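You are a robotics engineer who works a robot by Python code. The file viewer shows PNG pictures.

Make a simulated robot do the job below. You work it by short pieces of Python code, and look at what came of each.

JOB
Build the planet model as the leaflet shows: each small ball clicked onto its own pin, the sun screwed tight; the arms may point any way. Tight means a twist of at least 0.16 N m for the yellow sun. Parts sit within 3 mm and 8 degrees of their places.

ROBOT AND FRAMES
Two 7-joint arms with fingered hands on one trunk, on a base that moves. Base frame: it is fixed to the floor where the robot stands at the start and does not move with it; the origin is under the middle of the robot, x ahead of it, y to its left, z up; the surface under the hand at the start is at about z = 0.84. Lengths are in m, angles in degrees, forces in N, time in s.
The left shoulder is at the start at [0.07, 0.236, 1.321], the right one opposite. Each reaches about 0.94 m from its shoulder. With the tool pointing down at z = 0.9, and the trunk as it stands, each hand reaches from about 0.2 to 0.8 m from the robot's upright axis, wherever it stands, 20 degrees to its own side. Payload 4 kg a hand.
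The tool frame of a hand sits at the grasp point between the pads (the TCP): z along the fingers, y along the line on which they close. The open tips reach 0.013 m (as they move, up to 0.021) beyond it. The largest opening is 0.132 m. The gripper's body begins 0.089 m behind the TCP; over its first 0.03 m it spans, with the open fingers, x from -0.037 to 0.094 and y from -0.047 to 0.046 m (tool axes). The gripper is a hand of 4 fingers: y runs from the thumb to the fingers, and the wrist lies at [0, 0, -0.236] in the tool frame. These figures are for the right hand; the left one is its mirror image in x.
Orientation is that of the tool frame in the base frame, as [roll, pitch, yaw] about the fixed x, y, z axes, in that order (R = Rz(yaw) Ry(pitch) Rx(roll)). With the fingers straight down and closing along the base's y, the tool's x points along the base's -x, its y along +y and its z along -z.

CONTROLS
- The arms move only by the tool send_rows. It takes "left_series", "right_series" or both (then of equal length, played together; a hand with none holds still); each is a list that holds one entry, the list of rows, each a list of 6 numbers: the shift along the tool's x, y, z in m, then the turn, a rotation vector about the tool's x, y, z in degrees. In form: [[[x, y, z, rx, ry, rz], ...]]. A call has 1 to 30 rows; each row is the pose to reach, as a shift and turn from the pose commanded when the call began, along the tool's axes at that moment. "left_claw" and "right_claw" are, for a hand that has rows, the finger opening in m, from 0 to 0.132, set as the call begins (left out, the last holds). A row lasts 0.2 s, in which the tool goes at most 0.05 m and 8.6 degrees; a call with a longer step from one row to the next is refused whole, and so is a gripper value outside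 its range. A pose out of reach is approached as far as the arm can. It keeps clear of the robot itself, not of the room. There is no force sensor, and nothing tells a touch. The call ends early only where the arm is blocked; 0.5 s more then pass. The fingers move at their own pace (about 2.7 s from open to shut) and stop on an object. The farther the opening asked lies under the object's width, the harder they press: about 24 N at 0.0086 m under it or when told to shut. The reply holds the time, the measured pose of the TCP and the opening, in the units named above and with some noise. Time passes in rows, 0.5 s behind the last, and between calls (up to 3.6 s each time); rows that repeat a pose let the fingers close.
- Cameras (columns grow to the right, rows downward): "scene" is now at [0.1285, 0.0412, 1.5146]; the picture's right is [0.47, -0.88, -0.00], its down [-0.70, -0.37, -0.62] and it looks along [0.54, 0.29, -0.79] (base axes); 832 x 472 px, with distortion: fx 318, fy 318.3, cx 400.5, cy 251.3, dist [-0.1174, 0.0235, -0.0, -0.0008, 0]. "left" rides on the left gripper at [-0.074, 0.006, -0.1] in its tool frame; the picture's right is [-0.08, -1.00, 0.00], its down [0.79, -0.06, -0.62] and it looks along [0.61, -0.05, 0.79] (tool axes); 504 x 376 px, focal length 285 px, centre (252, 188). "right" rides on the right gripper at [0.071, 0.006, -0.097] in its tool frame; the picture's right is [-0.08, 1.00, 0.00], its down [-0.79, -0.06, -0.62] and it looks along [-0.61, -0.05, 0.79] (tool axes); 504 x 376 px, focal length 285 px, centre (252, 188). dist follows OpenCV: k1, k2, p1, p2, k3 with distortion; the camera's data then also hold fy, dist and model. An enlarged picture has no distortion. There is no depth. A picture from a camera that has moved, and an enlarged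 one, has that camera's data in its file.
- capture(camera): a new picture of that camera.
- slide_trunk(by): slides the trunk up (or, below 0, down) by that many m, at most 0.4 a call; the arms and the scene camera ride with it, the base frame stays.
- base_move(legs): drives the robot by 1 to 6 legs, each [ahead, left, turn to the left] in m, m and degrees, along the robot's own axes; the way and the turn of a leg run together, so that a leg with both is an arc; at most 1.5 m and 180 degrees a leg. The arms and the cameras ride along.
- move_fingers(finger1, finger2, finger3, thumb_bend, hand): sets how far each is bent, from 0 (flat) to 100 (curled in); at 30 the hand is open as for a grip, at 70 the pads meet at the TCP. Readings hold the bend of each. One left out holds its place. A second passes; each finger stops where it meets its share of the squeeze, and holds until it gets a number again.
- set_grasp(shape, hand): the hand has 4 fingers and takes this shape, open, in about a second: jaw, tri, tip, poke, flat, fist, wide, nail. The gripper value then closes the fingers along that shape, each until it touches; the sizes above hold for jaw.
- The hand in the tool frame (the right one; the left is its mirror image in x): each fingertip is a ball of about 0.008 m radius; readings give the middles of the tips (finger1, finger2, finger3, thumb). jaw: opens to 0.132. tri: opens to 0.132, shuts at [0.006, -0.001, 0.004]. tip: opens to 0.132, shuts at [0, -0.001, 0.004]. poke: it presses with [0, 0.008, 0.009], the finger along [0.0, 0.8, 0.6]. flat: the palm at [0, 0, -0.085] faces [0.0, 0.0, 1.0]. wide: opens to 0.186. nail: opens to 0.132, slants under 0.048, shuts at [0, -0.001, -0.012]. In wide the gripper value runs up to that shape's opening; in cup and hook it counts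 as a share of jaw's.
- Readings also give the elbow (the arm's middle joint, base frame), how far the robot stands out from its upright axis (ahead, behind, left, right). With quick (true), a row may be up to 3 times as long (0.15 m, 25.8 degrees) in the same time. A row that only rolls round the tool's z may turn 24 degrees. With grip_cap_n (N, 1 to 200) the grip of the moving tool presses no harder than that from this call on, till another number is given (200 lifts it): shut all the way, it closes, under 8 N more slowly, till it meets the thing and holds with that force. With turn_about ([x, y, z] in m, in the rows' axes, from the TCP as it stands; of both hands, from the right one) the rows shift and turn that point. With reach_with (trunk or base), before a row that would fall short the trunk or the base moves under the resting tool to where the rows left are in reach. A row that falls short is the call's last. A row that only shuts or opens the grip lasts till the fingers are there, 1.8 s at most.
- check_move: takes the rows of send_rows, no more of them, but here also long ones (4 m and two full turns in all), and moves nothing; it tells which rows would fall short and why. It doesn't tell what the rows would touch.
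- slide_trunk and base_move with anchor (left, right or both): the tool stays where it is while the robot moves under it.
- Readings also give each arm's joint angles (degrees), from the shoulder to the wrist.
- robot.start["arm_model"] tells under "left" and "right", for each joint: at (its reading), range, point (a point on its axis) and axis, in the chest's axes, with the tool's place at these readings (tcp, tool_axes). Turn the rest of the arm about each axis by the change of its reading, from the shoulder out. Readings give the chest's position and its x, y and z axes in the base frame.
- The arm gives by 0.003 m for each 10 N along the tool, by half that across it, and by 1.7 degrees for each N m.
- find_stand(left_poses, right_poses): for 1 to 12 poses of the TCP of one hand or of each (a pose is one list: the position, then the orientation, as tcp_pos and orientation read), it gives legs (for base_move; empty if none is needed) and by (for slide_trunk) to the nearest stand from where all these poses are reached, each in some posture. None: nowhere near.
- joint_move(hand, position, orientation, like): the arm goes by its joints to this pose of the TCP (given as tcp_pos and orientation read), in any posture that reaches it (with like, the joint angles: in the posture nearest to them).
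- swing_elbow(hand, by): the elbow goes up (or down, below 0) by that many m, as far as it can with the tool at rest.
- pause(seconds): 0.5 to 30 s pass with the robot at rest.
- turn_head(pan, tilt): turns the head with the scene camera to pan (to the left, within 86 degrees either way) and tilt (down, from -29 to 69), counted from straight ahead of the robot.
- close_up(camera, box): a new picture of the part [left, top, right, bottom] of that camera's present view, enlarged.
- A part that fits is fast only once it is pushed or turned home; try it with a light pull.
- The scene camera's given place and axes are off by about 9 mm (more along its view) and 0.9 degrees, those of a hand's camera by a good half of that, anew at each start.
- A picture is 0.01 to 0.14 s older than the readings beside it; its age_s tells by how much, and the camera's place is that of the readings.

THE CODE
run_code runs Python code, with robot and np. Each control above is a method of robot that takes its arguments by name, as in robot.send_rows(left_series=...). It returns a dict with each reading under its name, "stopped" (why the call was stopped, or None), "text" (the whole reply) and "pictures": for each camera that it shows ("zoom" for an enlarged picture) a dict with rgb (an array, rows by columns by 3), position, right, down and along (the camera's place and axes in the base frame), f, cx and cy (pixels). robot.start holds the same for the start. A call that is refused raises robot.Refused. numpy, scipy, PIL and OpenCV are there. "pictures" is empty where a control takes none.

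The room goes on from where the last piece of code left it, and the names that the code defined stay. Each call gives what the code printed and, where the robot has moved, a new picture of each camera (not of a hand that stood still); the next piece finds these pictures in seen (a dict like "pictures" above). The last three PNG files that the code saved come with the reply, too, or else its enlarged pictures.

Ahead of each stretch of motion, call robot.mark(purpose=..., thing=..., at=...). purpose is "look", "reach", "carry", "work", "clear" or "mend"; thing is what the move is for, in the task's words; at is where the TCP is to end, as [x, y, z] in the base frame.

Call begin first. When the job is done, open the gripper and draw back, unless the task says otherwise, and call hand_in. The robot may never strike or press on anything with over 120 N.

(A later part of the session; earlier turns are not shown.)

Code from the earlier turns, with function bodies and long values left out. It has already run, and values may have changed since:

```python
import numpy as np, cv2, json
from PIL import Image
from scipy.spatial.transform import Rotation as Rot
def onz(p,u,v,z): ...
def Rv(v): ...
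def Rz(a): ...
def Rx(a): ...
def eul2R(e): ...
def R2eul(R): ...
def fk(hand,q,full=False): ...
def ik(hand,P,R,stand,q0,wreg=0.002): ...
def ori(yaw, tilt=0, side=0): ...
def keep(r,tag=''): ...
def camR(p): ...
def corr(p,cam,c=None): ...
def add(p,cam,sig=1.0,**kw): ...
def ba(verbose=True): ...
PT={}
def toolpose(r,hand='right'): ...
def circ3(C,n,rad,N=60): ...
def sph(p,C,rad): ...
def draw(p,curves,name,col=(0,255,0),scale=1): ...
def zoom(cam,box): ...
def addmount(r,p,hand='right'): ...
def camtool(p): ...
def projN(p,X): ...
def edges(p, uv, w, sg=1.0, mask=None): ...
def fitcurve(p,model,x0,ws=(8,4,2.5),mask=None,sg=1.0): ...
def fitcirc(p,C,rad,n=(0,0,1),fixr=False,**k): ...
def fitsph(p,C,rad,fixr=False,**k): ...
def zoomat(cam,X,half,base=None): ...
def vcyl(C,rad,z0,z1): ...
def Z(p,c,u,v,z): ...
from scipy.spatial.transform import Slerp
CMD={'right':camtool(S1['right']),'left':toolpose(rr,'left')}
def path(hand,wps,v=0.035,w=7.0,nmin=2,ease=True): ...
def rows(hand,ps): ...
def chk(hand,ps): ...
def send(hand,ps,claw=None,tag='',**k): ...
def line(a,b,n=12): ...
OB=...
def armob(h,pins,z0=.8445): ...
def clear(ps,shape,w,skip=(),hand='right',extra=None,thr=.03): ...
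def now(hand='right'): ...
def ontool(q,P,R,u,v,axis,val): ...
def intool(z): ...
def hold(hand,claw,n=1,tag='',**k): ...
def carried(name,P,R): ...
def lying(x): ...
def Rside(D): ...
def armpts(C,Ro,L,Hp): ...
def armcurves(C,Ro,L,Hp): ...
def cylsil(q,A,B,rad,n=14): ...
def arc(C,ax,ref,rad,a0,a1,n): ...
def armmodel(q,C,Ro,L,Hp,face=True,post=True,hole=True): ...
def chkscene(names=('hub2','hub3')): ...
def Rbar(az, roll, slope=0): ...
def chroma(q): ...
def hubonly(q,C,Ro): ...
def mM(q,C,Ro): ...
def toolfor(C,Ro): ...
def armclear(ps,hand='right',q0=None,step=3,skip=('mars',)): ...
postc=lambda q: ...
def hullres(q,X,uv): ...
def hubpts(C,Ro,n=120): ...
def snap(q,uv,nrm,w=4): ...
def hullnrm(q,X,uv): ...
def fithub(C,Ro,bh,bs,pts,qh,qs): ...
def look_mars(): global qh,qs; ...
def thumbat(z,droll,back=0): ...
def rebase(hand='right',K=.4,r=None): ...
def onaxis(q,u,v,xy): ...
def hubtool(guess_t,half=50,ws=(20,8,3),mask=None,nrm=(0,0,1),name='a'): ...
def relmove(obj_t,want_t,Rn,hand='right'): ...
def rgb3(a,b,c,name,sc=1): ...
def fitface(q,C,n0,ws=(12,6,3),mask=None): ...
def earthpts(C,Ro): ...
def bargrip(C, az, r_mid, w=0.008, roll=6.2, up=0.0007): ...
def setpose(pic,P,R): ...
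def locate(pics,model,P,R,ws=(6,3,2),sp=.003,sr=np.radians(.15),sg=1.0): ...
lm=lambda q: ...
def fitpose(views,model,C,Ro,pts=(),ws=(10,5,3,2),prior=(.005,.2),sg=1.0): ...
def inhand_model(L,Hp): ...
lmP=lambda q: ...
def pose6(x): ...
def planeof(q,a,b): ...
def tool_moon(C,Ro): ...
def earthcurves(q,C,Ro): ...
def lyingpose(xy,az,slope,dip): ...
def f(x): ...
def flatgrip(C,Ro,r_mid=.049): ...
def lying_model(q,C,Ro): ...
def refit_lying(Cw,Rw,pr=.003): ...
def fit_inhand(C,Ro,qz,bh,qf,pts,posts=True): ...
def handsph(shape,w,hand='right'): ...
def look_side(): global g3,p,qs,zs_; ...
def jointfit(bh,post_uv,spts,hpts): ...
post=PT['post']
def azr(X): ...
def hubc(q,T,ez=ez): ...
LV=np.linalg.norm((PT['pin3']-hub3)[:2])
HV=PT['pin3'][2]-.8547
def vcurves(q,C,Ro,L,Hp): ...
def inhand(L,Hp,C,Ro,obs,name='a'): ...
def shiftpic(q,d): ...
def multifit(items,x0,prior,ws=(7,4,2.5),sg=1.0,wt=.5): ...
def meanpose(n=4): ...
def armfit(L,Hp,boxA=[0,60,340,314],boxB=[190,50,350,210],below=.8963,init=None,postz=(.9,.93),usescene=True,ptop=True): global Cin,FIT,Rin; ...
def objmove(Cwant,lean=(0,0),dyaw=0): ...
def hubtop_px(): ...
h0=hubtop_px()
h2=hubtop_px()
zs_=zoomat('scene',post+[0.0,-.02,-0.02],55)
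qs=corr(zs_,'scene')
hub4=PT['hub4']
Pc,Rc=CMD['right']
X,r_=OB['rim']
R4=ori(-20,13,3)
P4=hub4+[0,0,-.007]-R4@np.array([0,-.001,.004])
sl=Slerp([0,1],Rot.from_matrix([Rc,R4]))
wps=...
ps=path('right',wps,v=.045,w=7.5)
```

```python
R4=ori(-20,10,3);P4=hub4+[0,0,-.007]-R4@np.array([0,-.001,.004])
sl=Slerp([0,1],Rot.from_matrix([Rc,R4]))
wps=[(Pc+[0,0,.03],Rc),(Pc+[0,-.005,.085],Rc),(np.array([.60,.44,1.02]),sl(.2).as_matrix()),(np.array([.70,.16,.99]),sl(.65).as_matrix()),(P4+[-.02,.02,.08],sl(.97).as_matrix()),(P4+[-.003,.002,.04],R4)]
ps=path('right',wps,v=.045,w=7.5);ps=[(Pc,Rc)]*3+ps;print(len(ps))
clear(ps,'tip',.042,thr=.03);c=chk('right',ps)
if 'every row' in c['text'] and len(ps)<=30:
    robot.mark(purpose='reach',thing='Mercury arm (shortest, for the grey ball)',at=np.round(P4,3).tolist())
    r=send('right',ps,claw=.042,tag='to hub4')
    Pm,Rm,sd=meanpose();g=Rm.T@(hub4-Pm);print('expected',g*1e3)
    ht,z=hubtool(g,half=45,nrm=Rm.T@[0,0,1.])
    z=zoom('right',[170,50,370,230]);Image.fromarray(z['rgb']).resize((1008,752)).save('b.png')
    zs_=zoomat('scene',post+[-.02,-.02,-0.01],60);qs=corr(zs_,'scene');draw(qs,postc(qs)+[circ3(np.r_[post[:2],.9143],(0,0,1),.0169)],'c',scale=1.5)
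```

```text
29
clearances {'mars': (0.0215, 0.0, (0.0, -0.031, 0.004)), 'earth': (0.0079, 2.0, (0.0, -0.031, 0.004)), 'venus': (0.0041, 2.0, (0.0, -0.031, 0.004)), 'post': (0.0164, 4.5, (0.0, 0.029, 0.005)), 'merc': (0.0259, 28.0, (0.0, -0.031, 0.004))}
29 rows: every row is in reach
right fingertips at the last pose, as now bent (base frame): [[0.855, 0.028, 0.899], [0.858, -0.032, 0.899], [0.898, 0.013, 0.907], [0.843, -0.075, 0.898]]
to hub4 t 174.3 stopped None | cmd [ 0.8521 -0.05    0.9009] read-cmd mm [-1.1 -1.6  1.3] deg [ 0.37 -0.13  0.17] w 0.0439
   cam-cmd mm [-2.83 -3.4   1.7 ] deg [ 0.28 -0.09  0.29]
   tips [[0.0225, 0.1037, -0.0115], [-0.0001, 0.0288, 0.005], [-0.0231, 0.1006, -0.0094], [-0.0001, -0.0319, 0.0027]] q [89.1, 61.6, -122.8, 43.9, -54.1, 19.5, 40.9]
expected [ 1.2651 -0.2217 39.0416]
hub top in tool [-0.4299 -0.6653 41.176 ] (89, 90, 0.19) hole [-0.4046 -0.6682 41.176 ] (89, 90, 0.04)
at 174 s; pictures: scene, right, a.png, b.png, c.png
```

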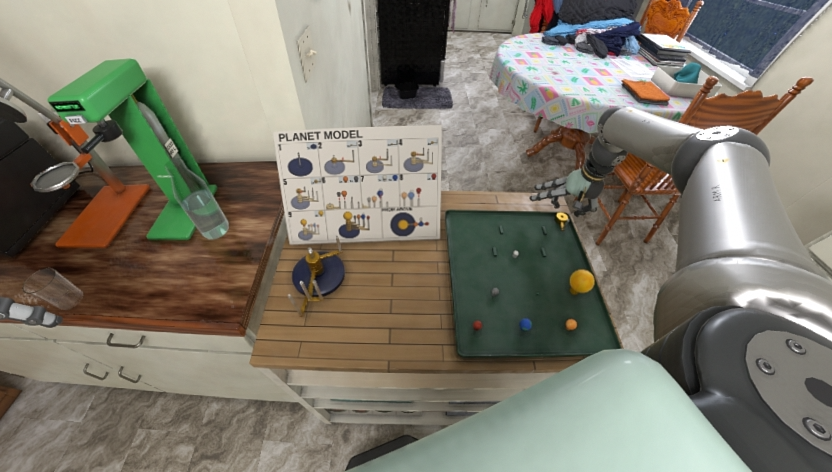

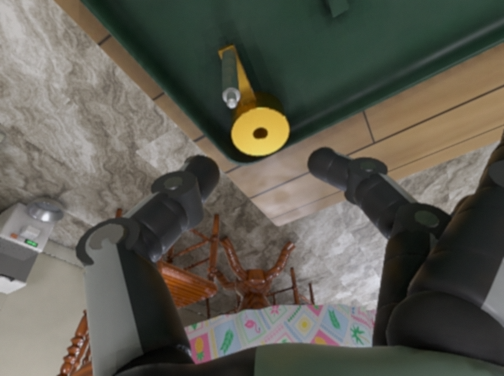

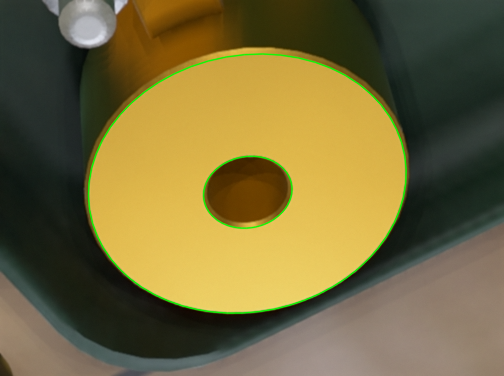

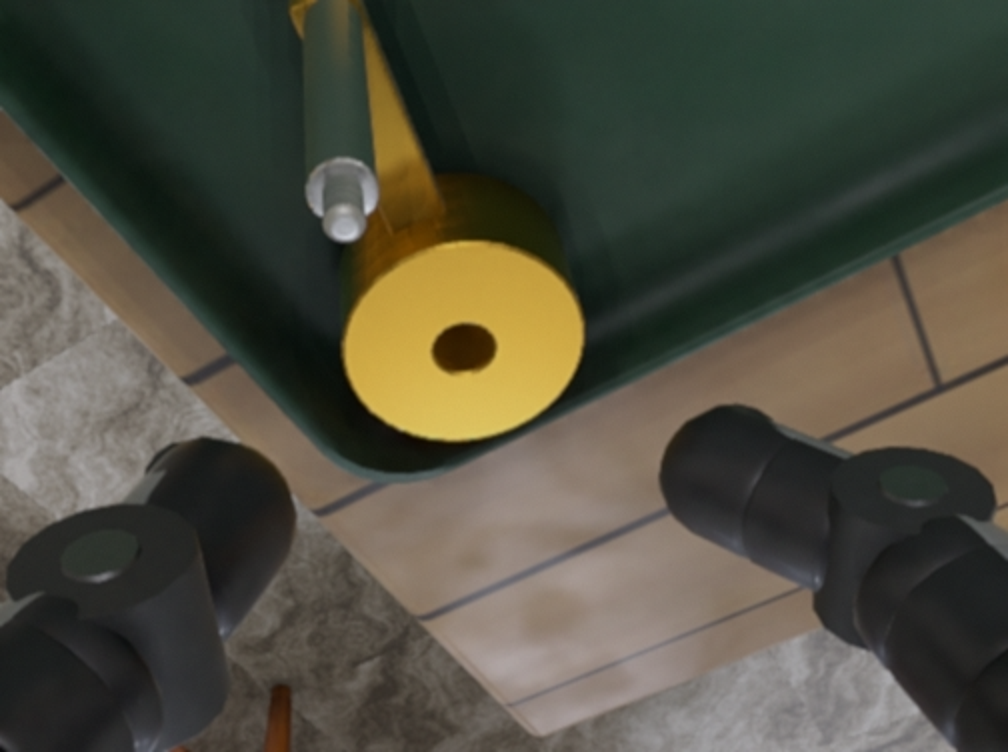

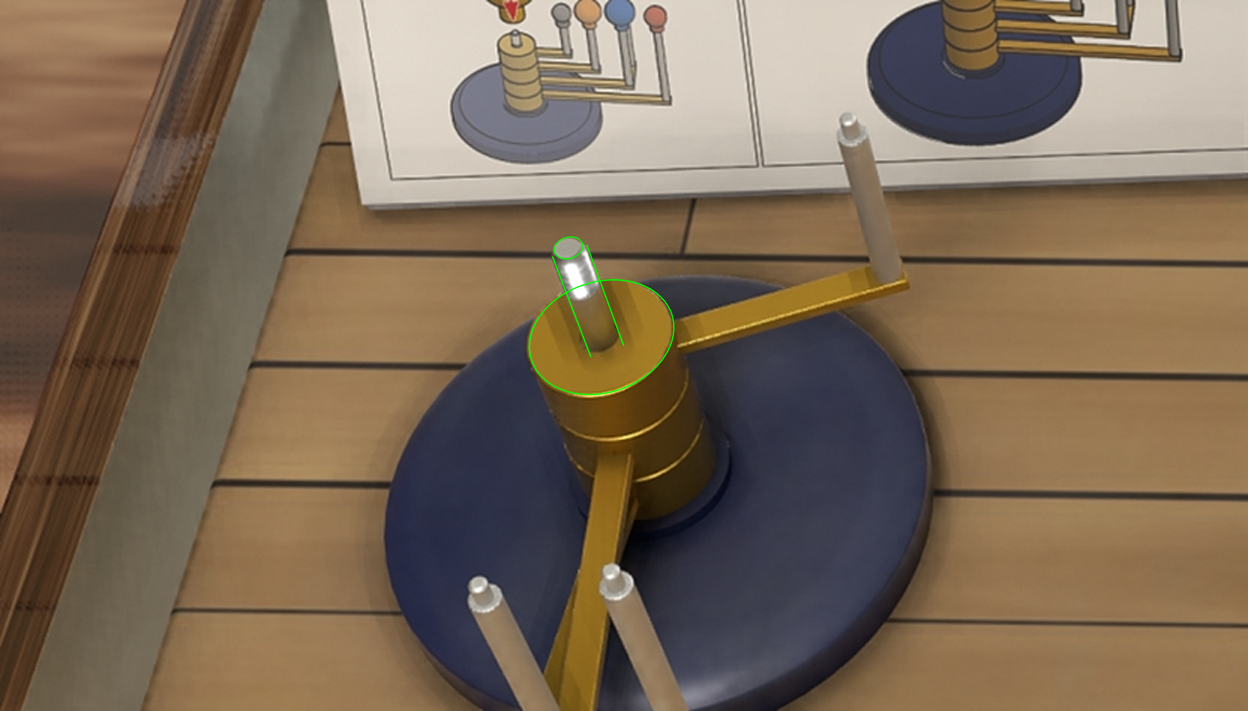

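```python
o=fitcirc(intool(z),ht,.0165,n=Rm.T@[0,0,1.],fixr=True,ws=(4,2));ht=o[0];print(o)
Pa=hub4-Rm@ht;print('tool by hub - cmd',(Pa-CMD['right'][0])*1e3)
q=setpose(z,Pa,Rm)
for nm,pts in(('left',[(0,105),(150,283),(300,443)]),('right',[(1007,197),(750,325),(560,420)])):
    X=np.array([onz(q,u/2,v/2,.8565) for u,v in pts]);d=X[0]-X[-1];d/=np.linalg.norm(d);n=np.array([d[1],-d[0],0]);dist=(X-hub4)@n
    if dist[0]<0:n=-n;dist=-dist
    print(nm,'outer edge normal az',np.degrees(np.arctan2(n[1],n[0])).round(1),np.round(dist*1e3,1))
pin4=onz(q,345/2,223/2,.8985);print(pin4,np.linalg.norm((pin4-hub4)[:2]),np.degrees(np.arctan2(*(pin4-hub4)[1::-1])))
zs_=zoomat('scene',hub4+[0,0,0],22);qs=corr(zs_,'scene');draw(qs,[circ3(hub4,(0,0,1),.0169)],'c',scale=1.3)
im=np.clip((z['rgb'].astype(float)/255)**.5*255*1.2,0,255).astype(np.uint8);Image.fromarray(im).resize((1008,752)).save('b.png')
```

```text
(array([ 0.0024, -0.0007,  0.0358]), 0.0165, (79, 90, 0.02))
tool by hub - cmd [-0.6855 -3.0167 -1.3136]
left outer edge normal az -84.6 [31.7 32.6 31.7]
right outer edge normal az 7.7 [25.4 25.4 25.4]
[ 0.8112 -0.0502  0.8985] 0.04439921227930212 176.3820439042321
at 174 s; pictures: c.png, b.png
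```

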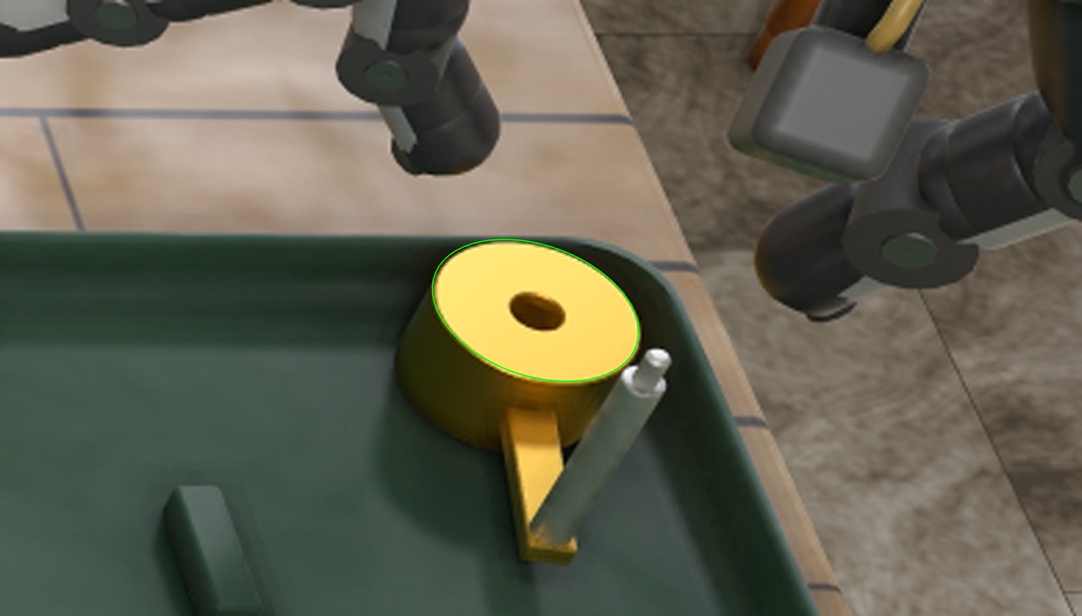

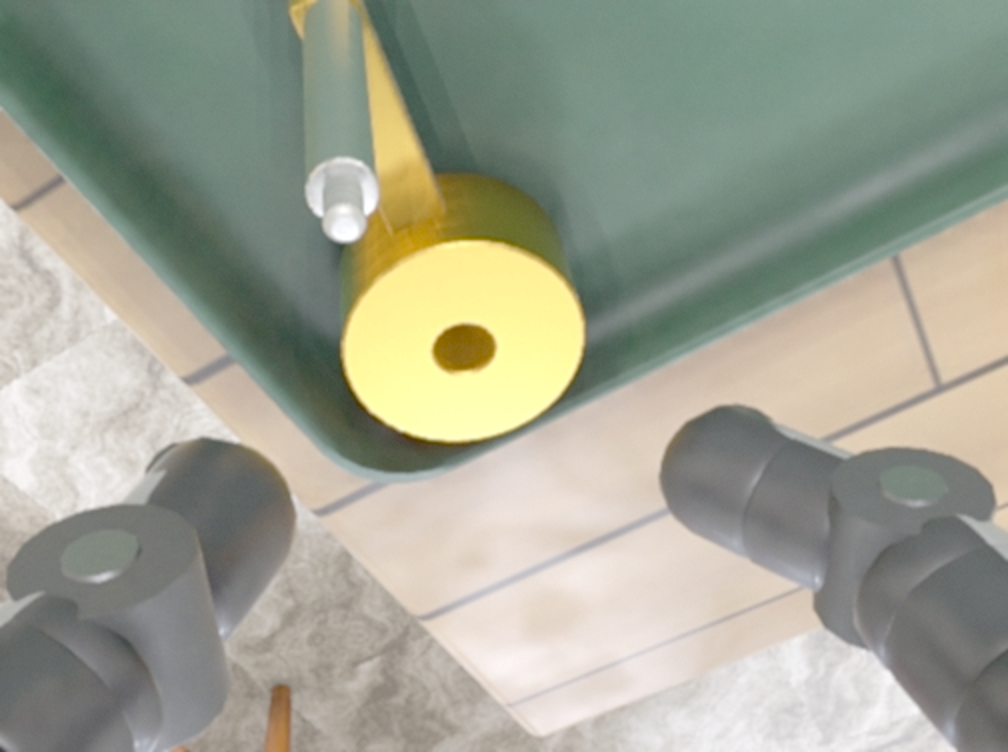

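```python
print('block',onz(qs,205/1.3,490/1.3,.851),onz(qs,240/1.3,600/1.3,.851))
ht=np.array([.0009,-.0007,.0386]);Pc,Rc=CMD['right']
H=Pc+Rc@ht                      # hub top in commanded frame
ft=np.array([0,.0288,.005])
Pp=H+[0,0,.0038]-Rc@ft
dg=.017*np.array([np.cos(np.radians(140)),np.sin(np.radians(140)),0])
robot.mark(purpose='work',thing='slide the Mercury arm out of the tray corner',at=np.round(Pp+dg,3).tolist())
ps=path('right',[(Pp+[0,0,.016],Rc),(Pp+[0,0,.006],Rc),(Pp,Rc)],v=.011)
r=send('right',ps,tag='finger in hole')
z=zoom('right',[190,110,390,260]);Image.fromarray(z['rgb']).resize((1008,752)).save('b.png')
zs_=zoomat('scene',hub4+[0,0,0],22);qs=corr(zs_,'scene');draw(qs,[circ3(hub4,(0,0,1),.0169)],'c',scale=1.3)
```

```text
block [0.8174 0.0028 0.851 ] [0.7928 0.0005 0.851 ]
finger in hole t 176.0 stopped None | cmd [ 0.8476 -0.0778  0.8699] read-cmd mm [-2.  -1.4  4. ] deg [ 0.58 -0.42  0.12] w 0.0443
   cam-cmd mm [-1.6  -1.24  4.71] deg [ 0.7  -0.52  0.18]
   tips [[0.0225, 0.1037, -0.0115], [0.0002, 0.028, 0.0045], [-0.0231, 0.1006, -0.0094], [-0.0001, -0.0319, 0.0027]] q [82.6, 60.6, -122.3, 37.8, -49.2, 23.9, 39.9]
at 176 s; pictures: scene, right, b.png, c.png
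```

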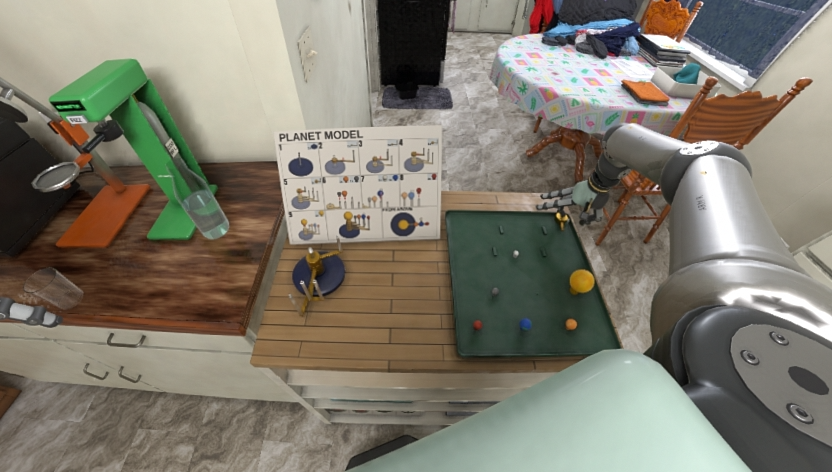

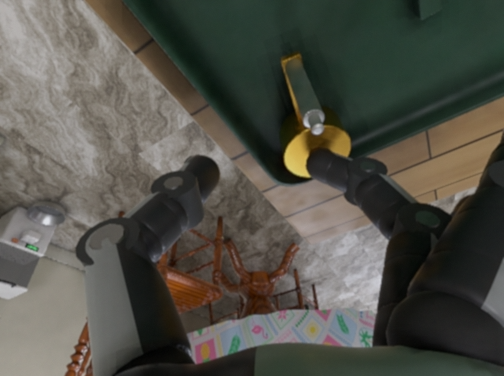

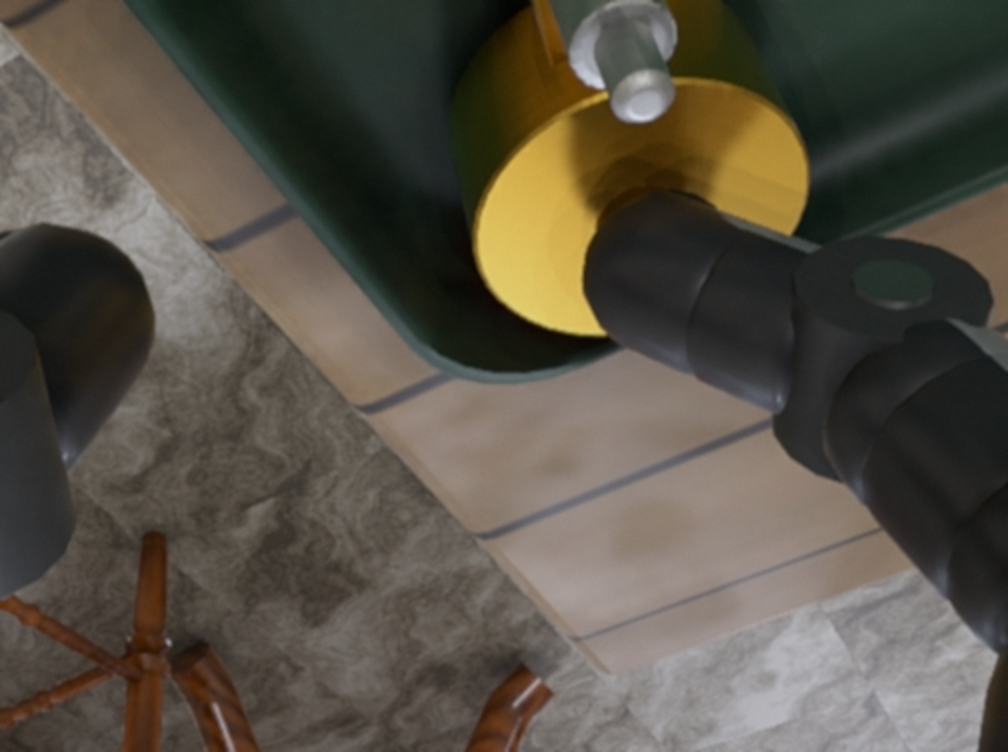

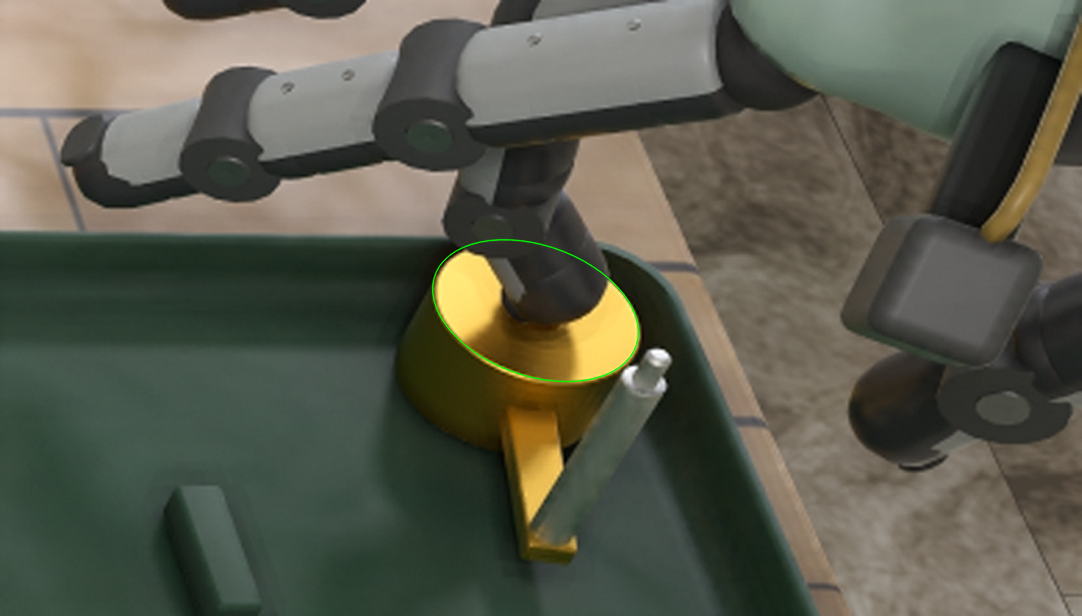

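```python
Pc,Rc=CMD['right']
r=send('right',path('right',[(Pc+dg*.5+[0,0,.0008],Rc),(Pc+dg+[0,0,.0008],Rc)],v=.005),tag='slide out')
H2=H+dg*.93
Pv=H2+[0,0,.016]-Rc@np.array([0,-.001,.004])
robot.mark(purpose='reach',thing='Mercury arm (shortest, for the grey ball)',at=np.round(Pv-[0,0,.023],3).tolist())
r=send('right',path('right',[(Pc+dg+[0,0,.009],Rc),(Pv,Rc)],v=.012),tag='over hub4')
Pm,Rm,sd=meanpose();g=Rc.T@(H2-Pv);print('expected',g*1e3)
ht,z=hubtool(g,half=55,nrm=Rm.T@[0,0,1.])
zs_=zoomat('scene',hub4+[0,0,0],22);qs=corr(zs_,'scene');o=fitcirc(qs,hub4+dg*.9,.0168,ws=(20,8,3));print(o,(o[0]-hub4)*1e3);draw(qs,[circ3(o[0],(0,0,1),.0169)],'c',scale=1.3)
```

```text
slide out t 177.5 stopped None | cmd [ 0.8345 -0.0669  0.8707] read-cmd mm [-1.8 -2.8  3.4] deg [ 0.42 -0.58 -0.29] w 0.0433
   cam-cmd mm [-1.59 -3.12  4.85] deg [ 0.36 -0.55 -0.14]
   tips [[0.0225, 0.1037, -0.0115], [0.0005, 0.0293, 0.0048], [-0.0231, 0.1006, -0.0094], [-0.0001, -0.0319, 0.0027]] q [84.9, 64.7, -120.4, 46.6, -50.5, 17.5, 41.5]
over hub4 t 178.7 stopped None | cmd [ 0.8456 -0.0396  0.8827] read-cmd mm [-1.1 -2.5 -0.3] deg [ 0.06 -0.13  0.12] w 0.0438
   cam-cmd mm [-3.08 -3.38  0.45] deg [ 0.08 -0.07  0.09]
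   tips [[0.0225, 0.1037, -0.0115], [0.0005, 0.0293, 0.0048], [-0.0231, 0.1006, -0.0094], [-0.0001, -0.0319, 0.0027]] q [85.9, 61.9, -119.7, 46.0, -53.0, 16.7, 42.3]
expected [ 2.7784 -1.8247 19.7353]
hub top in tool [ 1.121   0.8146 20.7348] (85, 90, 0.13) hole [ 1.1408  0.813  20.7348] (90, 90, 0.08)
(array([ 0.8443, -0.0412,  0.8639]), np.float64(0.01670370480051963), (76, 90, 0.21)) [-11.1938  11.7822   0.    ]
at 179 s; pictures: scene, right, a.png, c.png
```

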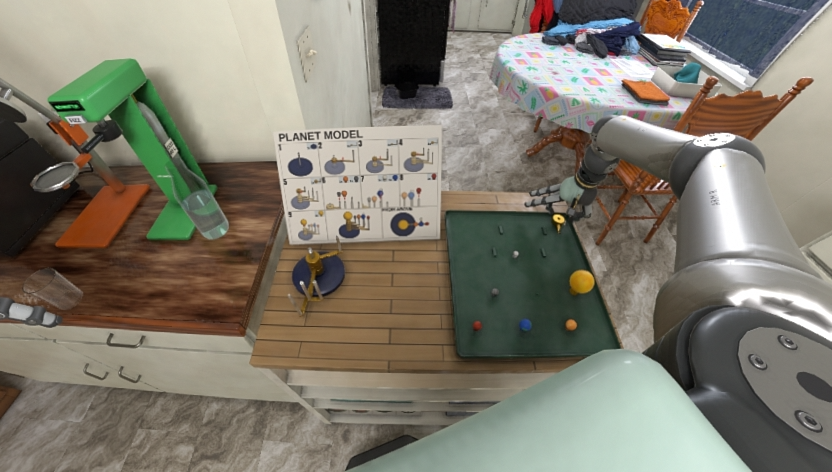

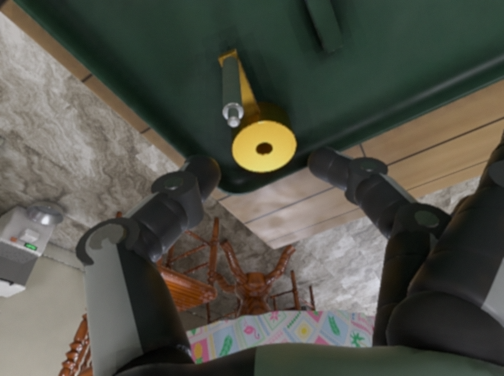

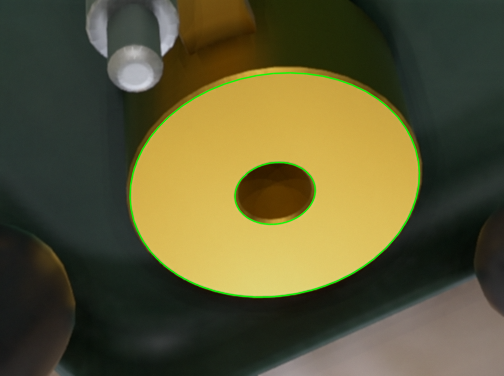

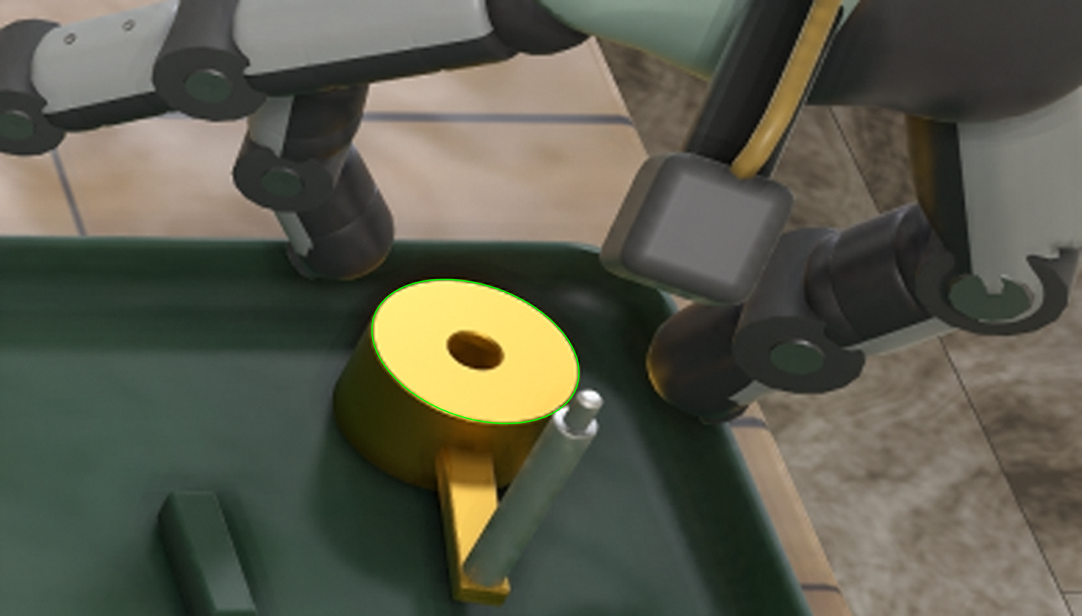

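```python
ht=np.array([.00215,.0009,.0190]);Pc,Rc=CMD['right'];H=Pc+Rc@ht
Pg=H+[0,0,-.006]-Rc@np.array([0,-.0012,.004])
r=send('right',path('right',[(Pg+[0,0,.012],Rc),(Pg,Rc)],v=.007),claw=.0385,tag='down hub4')
Pm,Rm,sd=meanpose();g=Rc.T@(H-Pg);print('expected',g*1e3,Pm)
z=zoom('right',[212,118,312,212]);q=intool(z);nz=Rm.T@[0,0,1.]
o=fitcirc(q,g,.01665,n=nz,fixr=True,ws=(12,5,2));print(o,'pinch point',(o[0]-nz*.006)*1e3)
draw(q,hubc(q,o[0],-nz),'a',scale=2)
```

```text
down hub4 t 180.6 stopped None | cmd [ 0.847  -0.0371  0.8617] read-cmd mm [-2.2 -1.8  2.1] deg [ 0.06 -0.13  0.12] w 0.0391
   cam-cmd mm [-2.41 -2.22 -0.17] deg [-0.01 -0.08  0.05]
   tips [[0.0234, 0.0997, -0.0099], [0.0, 0.0271, 0.0049], [-0.0234, 0.0989, -0.0082], [-0.0003, -0.0294, 0.0032]] q [82.1, 59.5, -119.2, 42.6, -50.5, 18.3, 43.1]
expected [-1.0419 -0.8908 -1.9007] [ 0.8446 -0.0392  0.862 ]
(array([-0.0004, -0.0015, -0.0016]), 0.01665, (90, 90, 0.02)) pinch point [ 0.6261 -1.7921  4.3058]
at 181 s; pictures: scene, right, a.png
```

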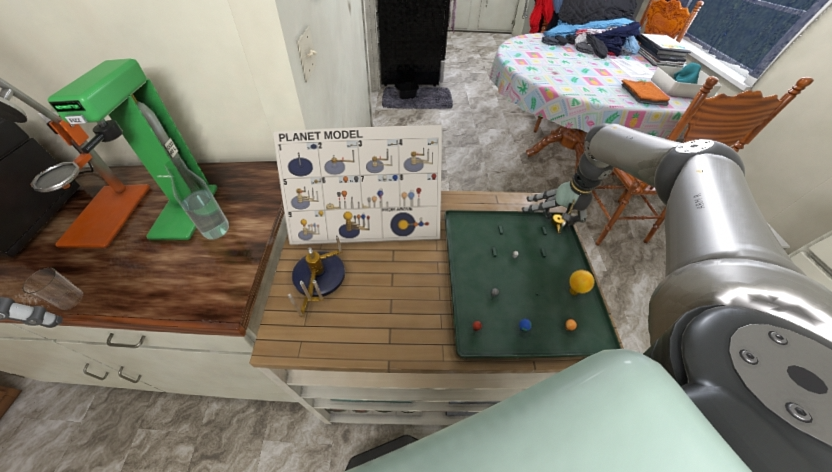

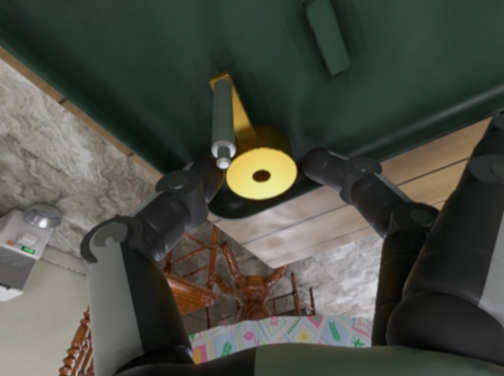

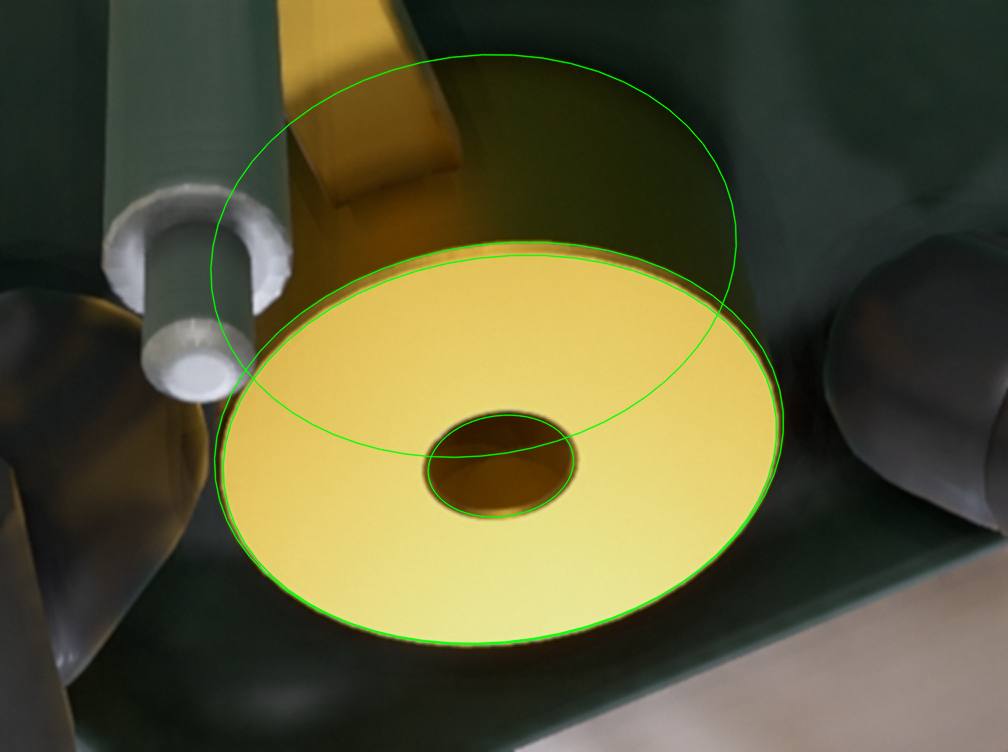

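```python
Pc,Rc=CMD['right'];Pg=Pc+Rc@np.array([.0008,-.0003,0])+[0,0,-.0007]
r=send('right',[(Pg,Rc)]*3,claw=.0245,tag='pinch mercury')
z0=zoom('right',[130,50,350,214]);
robot.mark(purpose='carry',thing='Mercury arm onto the post',at=[0.575,0.606,0.97])
r=send('right',[(Pg+[0,0,.003],Rc),(Pg+[-.001,0,.009],Rc),(Pg+[-.003,.001,.014],Rc)],tag='lift mercury')
z1=zoom('right',[130,50,350,214])
rgb3(z0,z1,z1,'a',2)
Image.fromarray(z1['rgb']).resize((1008,752)).save('b.png')
```

```text
pinch mercury t 181.7 stopped None | cmd [ 0.8461 -0.0371  0.8608] read-cmd mm [-0.7 -1.8  1.1] deg [ 0.06 -0.13  0.12] w 0.0297
   cam-cmd mm [-2.76 -3.44  0.43] deg [-0.   -0.05  0.16]
   tips [[0.0227, 0.0988, -0.0091], [-0.0001, 0.0199, 0.0053], [-0.0236, 0.0973, -0.0081], [0.0002, -0.0247, 0.0026]] q [82.1, 59.8, -119.0, 43.1, -50.5, 17.9, 43.2]
lift mercury t 182.8 stopped None | cmd [ 0.8431 -0.0361  0.8748] read-cmd mm [-1.6 -3.1  1.3] deg [ 0.15 -0.16  0.23] w 0.0285
   cam-cmd mm [-1.66 -2.11  0.18] deg [ 0.04 -0.1   0.2 ]
   tips [[0.0233, 0.0888, 0.0003], [-0.0001, 0.0199, 0.0053], [-0.0231, 0.0845, 0.0013], [0.0002, -0.0247, 0.0026]] q [84.6, 61.8, -118.5, 46.5, -52.5, 15.8, 42.9]
at 183 s; pictures: scene, right, a.png, b.png
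```

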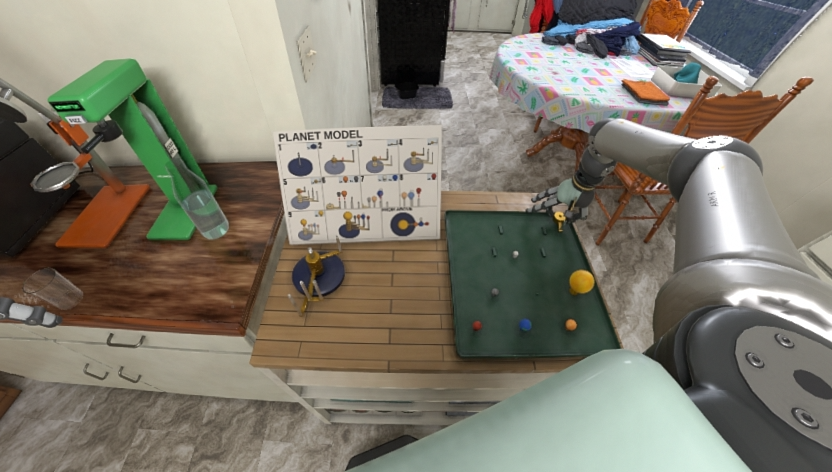

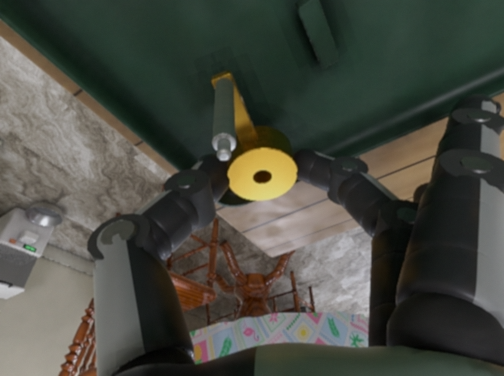

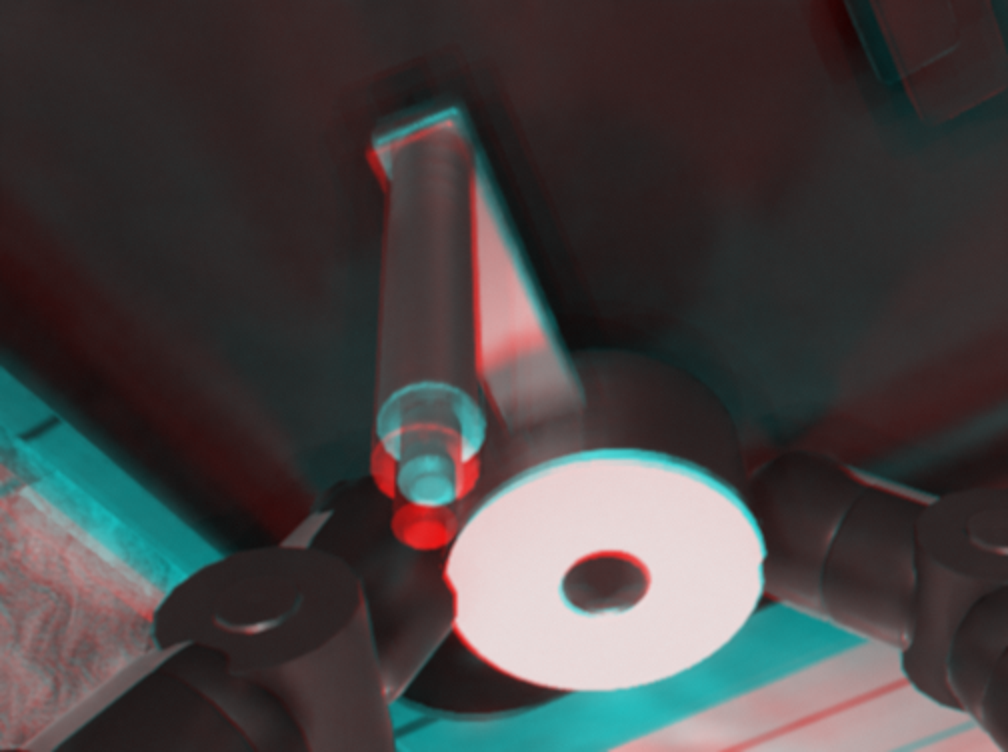

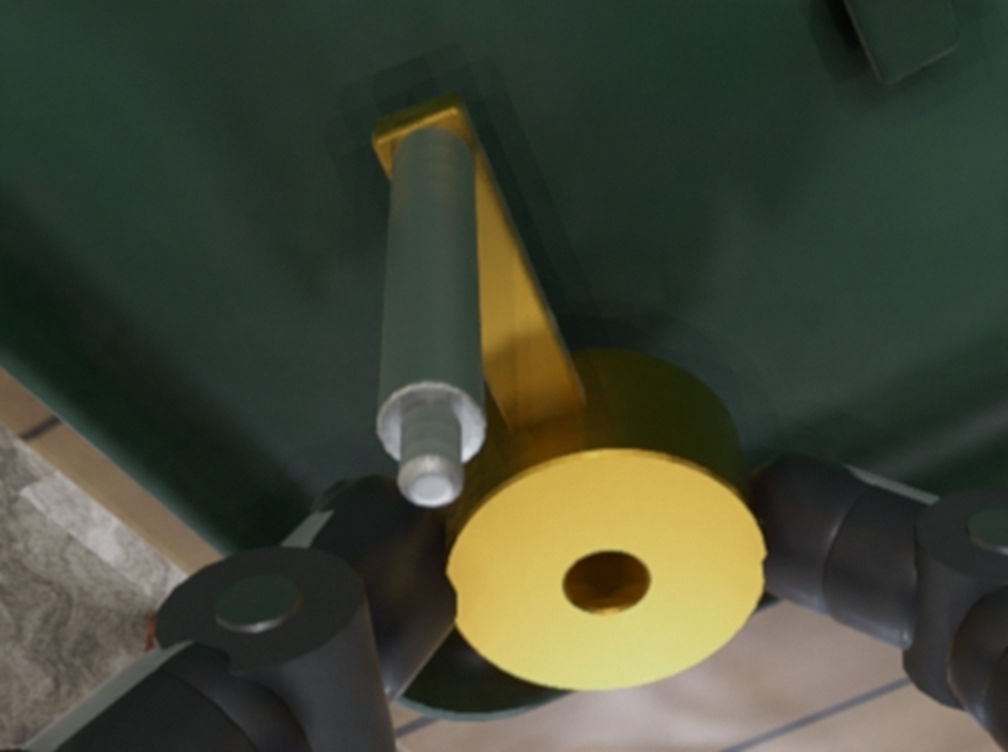

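```python
L4=.0450;H4=.0438
Pm,Rm,sd=meanpose()
Cin,Rin=inhand(L4,H4,np.array([.001,-.0015,.0073]),Rm.T@Rz(177),[(intool(z1),'hub',606/2,580/2),(intool(z1),'top',431/2,488/2),(intool(z1),'sh',431/2,427/2),(intool(z1),'foot',433/2,158/2)])
print(Cin*1e3,'lean now',np.degrees((Rm@Rin)[:2,2]))
draw(intool(z1),vcurves(intool(z1),Cin,Rin,L4,H4),'b',scale=2)
Rin=Rv(np.radians([0,-1.2,0]))@Rin
X,r_=armpts(Cin,Rin,L4,H4);ex=np.c_[X,np.full(len(X),r_)]
for D in(150,165):
    Pf,Rf=toolfor(np.r_[post[:2],.9233],Rz(D));print(D,Rf[:,2]);clear([(Pf,Rf)],'tip',.045,skip=('merc',),thr=.04,extra=ex)
    armclear([(Pf,Rf)],q0=np.array([90,-10,-130,40,-66,38,100.]),skip=('merc',))
Ph,Rh=toolfor(np.r_[post[:2],.9874],Rz(160));Ph=Ph+[.001,.0015,-.002]
Pc,Rc=CMD['right'];sl=Slerp([0,1],Rot.from_matrix([Rc,Rh]))
wps=[(np.array([.80,.0,.91]),sl(.1).as_matrix()),(np.array([.66,.22,.965]),sl(.45).as_matrix()),(np.array([.575,.42,1.015]),sl(.8).as_matrix()),(Ph+[0,-.04,.018],sl(.97).as_matrix()),(Ph,Rh)]
ps=path('right',wps,v=.037,w=6)
clear(ps,'tip',.03,skip=('merc',),extra=ex,thr=.04);c=chk('right',ps);armclear(ps,skip=('merc',))
```

```text
res [ 0.   0.  -0.1 -1.2  0.1  1.4 -0.  -0.2  0.2 -0.  -0.3]
[ 1.5851 -1.5623  6.1635] lean now [-2.063   0.1347]
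150 [ 0.1158 -0.0538 -0.9918]
clearances {'mars': (0.0358, 0.0, (-0.008, -0.011, 0.012)), 'earth': (0.0177, 0.0, (-0.011, -0.0, 0.013)), 'venus': (-0.0001, 0.0, (0.005, 0.011, 0.012)), 'post': (-0.0065, 0.0, (0.002, -0.002, 0.006))}
[  94.   -8. -121.   53.  -70.   15.  138.] elb [0.47 0.36 1.33] j5 [0.52  0.623 1.237] j6 [0.549 0.62  1.164] post 0.081
[  94.   -8. -121.   53.  -70.   15.  138.] elb [0.47 0.36 1.33] j5 [0.52  0.623 1.237] j6 [0.549 0.619 1.164] post 0.081
165 [ 0.1258 -0.022  -0.9918]
clearances {'mars': (0.0357, 0.0, (0.002, -0.015, 0.011)), 'earth': (0.0176, 0.0, (-0.003, -0.014, 0.012)), 'venus': (-0.0003, 0.0, (0.008, -0.014, 0.01)), 'post': (-0.0065, 0.0, (0.002, -0.002, 0.006))}
[  96.   -6. -123.   58.  -66.   15.  126.] elb [0.47 0.35 1.34] j5 [0.517 0.612 1.237] j6 [0.547 0.612 1.164] post 0.081
[  96.   -6. -123.   58.  -66.   15.  126.] elb [0.47 0.35 1.34] j5 [0.517 0.612 1.237] j6 [0.547 0.612 1.164] post 0.081
clearances {'rim': (0.0249, 0.0, (-0.009, 0.005, 0.013)), 'venus': (0.033, 21.5, (-0.011, -0.0, 0.013)), 'post': (0.0294, 25.0, (0.008, -0.014, 0.01))}
26 rows: every row is in reach
right fingertips at the last pose, as now bent (base frame): [[0.608, 0.692, 0.996], [0.588, 0.623, 0.99], [0.644, 0.664, 1.0], [0.563, 0.586, 0.99]]
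[  85.   62. -118.   48.  -54.   15.   44.] elb [ 0.51 -0.03  1.29] j5 [ 0.774 -0.011  1.185] j6 [ 0.796 -0.03   1.112] rim 0.132
[  93.   70. -116.   68.  -60.    4.   51.] elb [ 0.49 -0.08  1.31] j5 [0.741 0.01  1.22 ] j6 [0.757 0.005 1.144] sun 0.161
[  97.   73. -113.   89.  -68.   -5.   68.] elb [ 0.48 -0.09  1.32] j5 [0.693 0.077 1.247] j6 [0.701 0.081 1.169] white 0.169
[  98.   68. -111.  102.  -73.   -9.   89.] elb [ 0.5  -0.06  1.33] j5 [0.648 0.167 1.265] j6 [0.65  0.171 1.187] leaflet 0.186
[  99.   57. -108.  109.  -78.   -8.  109.] elb [ 0.53 -0.    1.34] j5 [0.603 0.262 1.287] j6 [0.604 0.261 1.209] leaflet 0.191
[ 100.   43. -105.  110.  -83.   -4.  127.] elb [0.55 0.08 1.36] j5 [0.552 0.355 1.316] j6 [0.558 0.353 1.238] venus 0.221
[  99.   27. -103.   99.  -84.   -0.  133.] elb [0.55 0.17 1.37] j5 [0.533 0.451 1.327] j6 [0.544 0.449 1.249] venus 0.176
[  98.   10. -104.   76.  -83.    4.  130.] elb [0.52 0.28 1.36] j5 [0.532 0.554 1.323] j6 [0.547 0.552 1.246] venus 0.149
[  96.   -2. -107.   58.  -80.    8.  125.] elb [0.48 0.34 1.35] j5 [0.528 0.612 1.306] j6 [0.548 0.61  1.23 ] earth 0.143
[  96.   -4. -108.   55.  -80.    8.  124.] elb [0.48 0.35 1.35] j5 [0.527 0.619 1.302] j6 [0.548 0.616 1.226] earth 0.141
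at 183 s; pictures: scene, b.png
```

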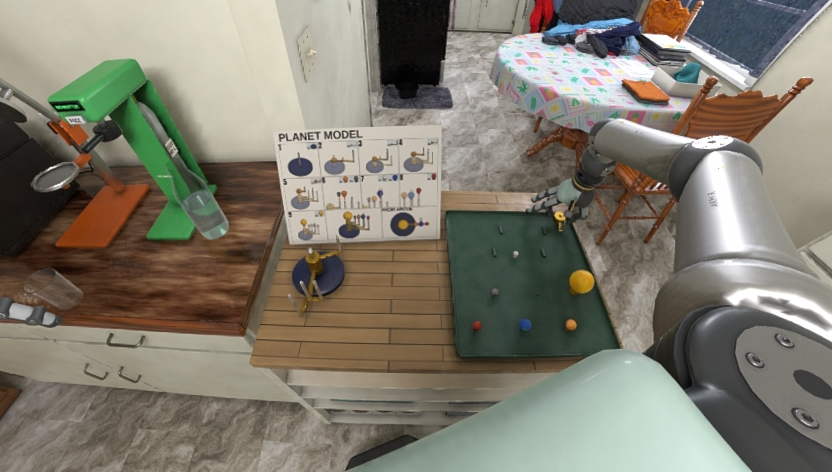

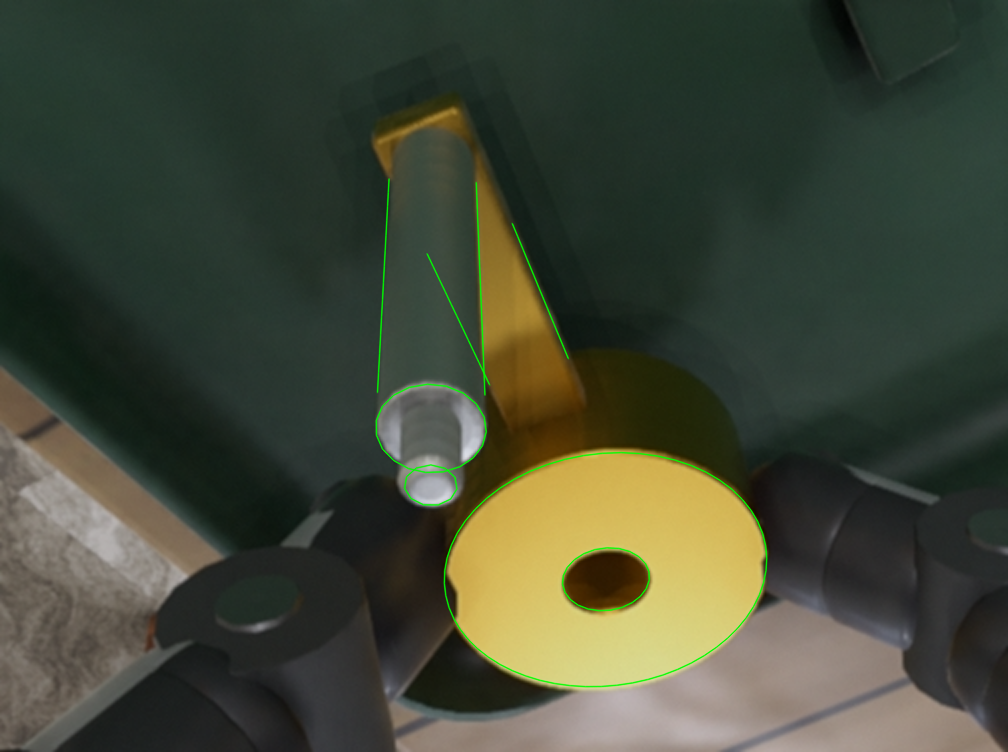

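```python
r=send('right',ps,tag='hover mercury')
z3=zoom('right',[130,50,350,214]);rgb3(z1,z3,z3,'a',2)
Pm,Rm,sd=meanpose();C,Ro=Pm+Rm@Cin,Rm@Rin
z4=zoom('right',[180,50,350,210]);q4=setpose(z4,Pm,Rm);draw(q4,vcurves(q4,C,Ro,L4,H4)+postc(q4)+[circ3(np.r_[post[:2],.9143],(0,0,1),.0169)],'b',scale=2)
zs_=zoomat('scene',post+[-0.01,0,0.03],55);qs=corr(zs_,'scene');draw(qs,vcurves(qs,C,Ro,L4,H4)+postc(qs),'c',scale=1.5)
```

```text
hover mercury t 189.1 stopped None | cmd [0.5772 0.6084 0.9918] read-cmd mm [-0.3 -1.1  0.6] deg [ 0.15 -0.11 -0.28] w 0.0286
   cam-cmd mm [ 0.18 -1.65  2.  ] deg [ 0.16 -0.18 -0.11]
   tips [[0.0233, 0.0888, 0.0003], [-0.0001, 0.0199, 0.0053], [-0.0227, 0.0786, 0.0045], [0.0002, -0.0247, 0.0026]] q [103.0, -4.2, -120.3, 62.9, -70.1, 18.4, 132.4]
at 189 s; pictures: scene, right, a.png, b.png, c.png
```

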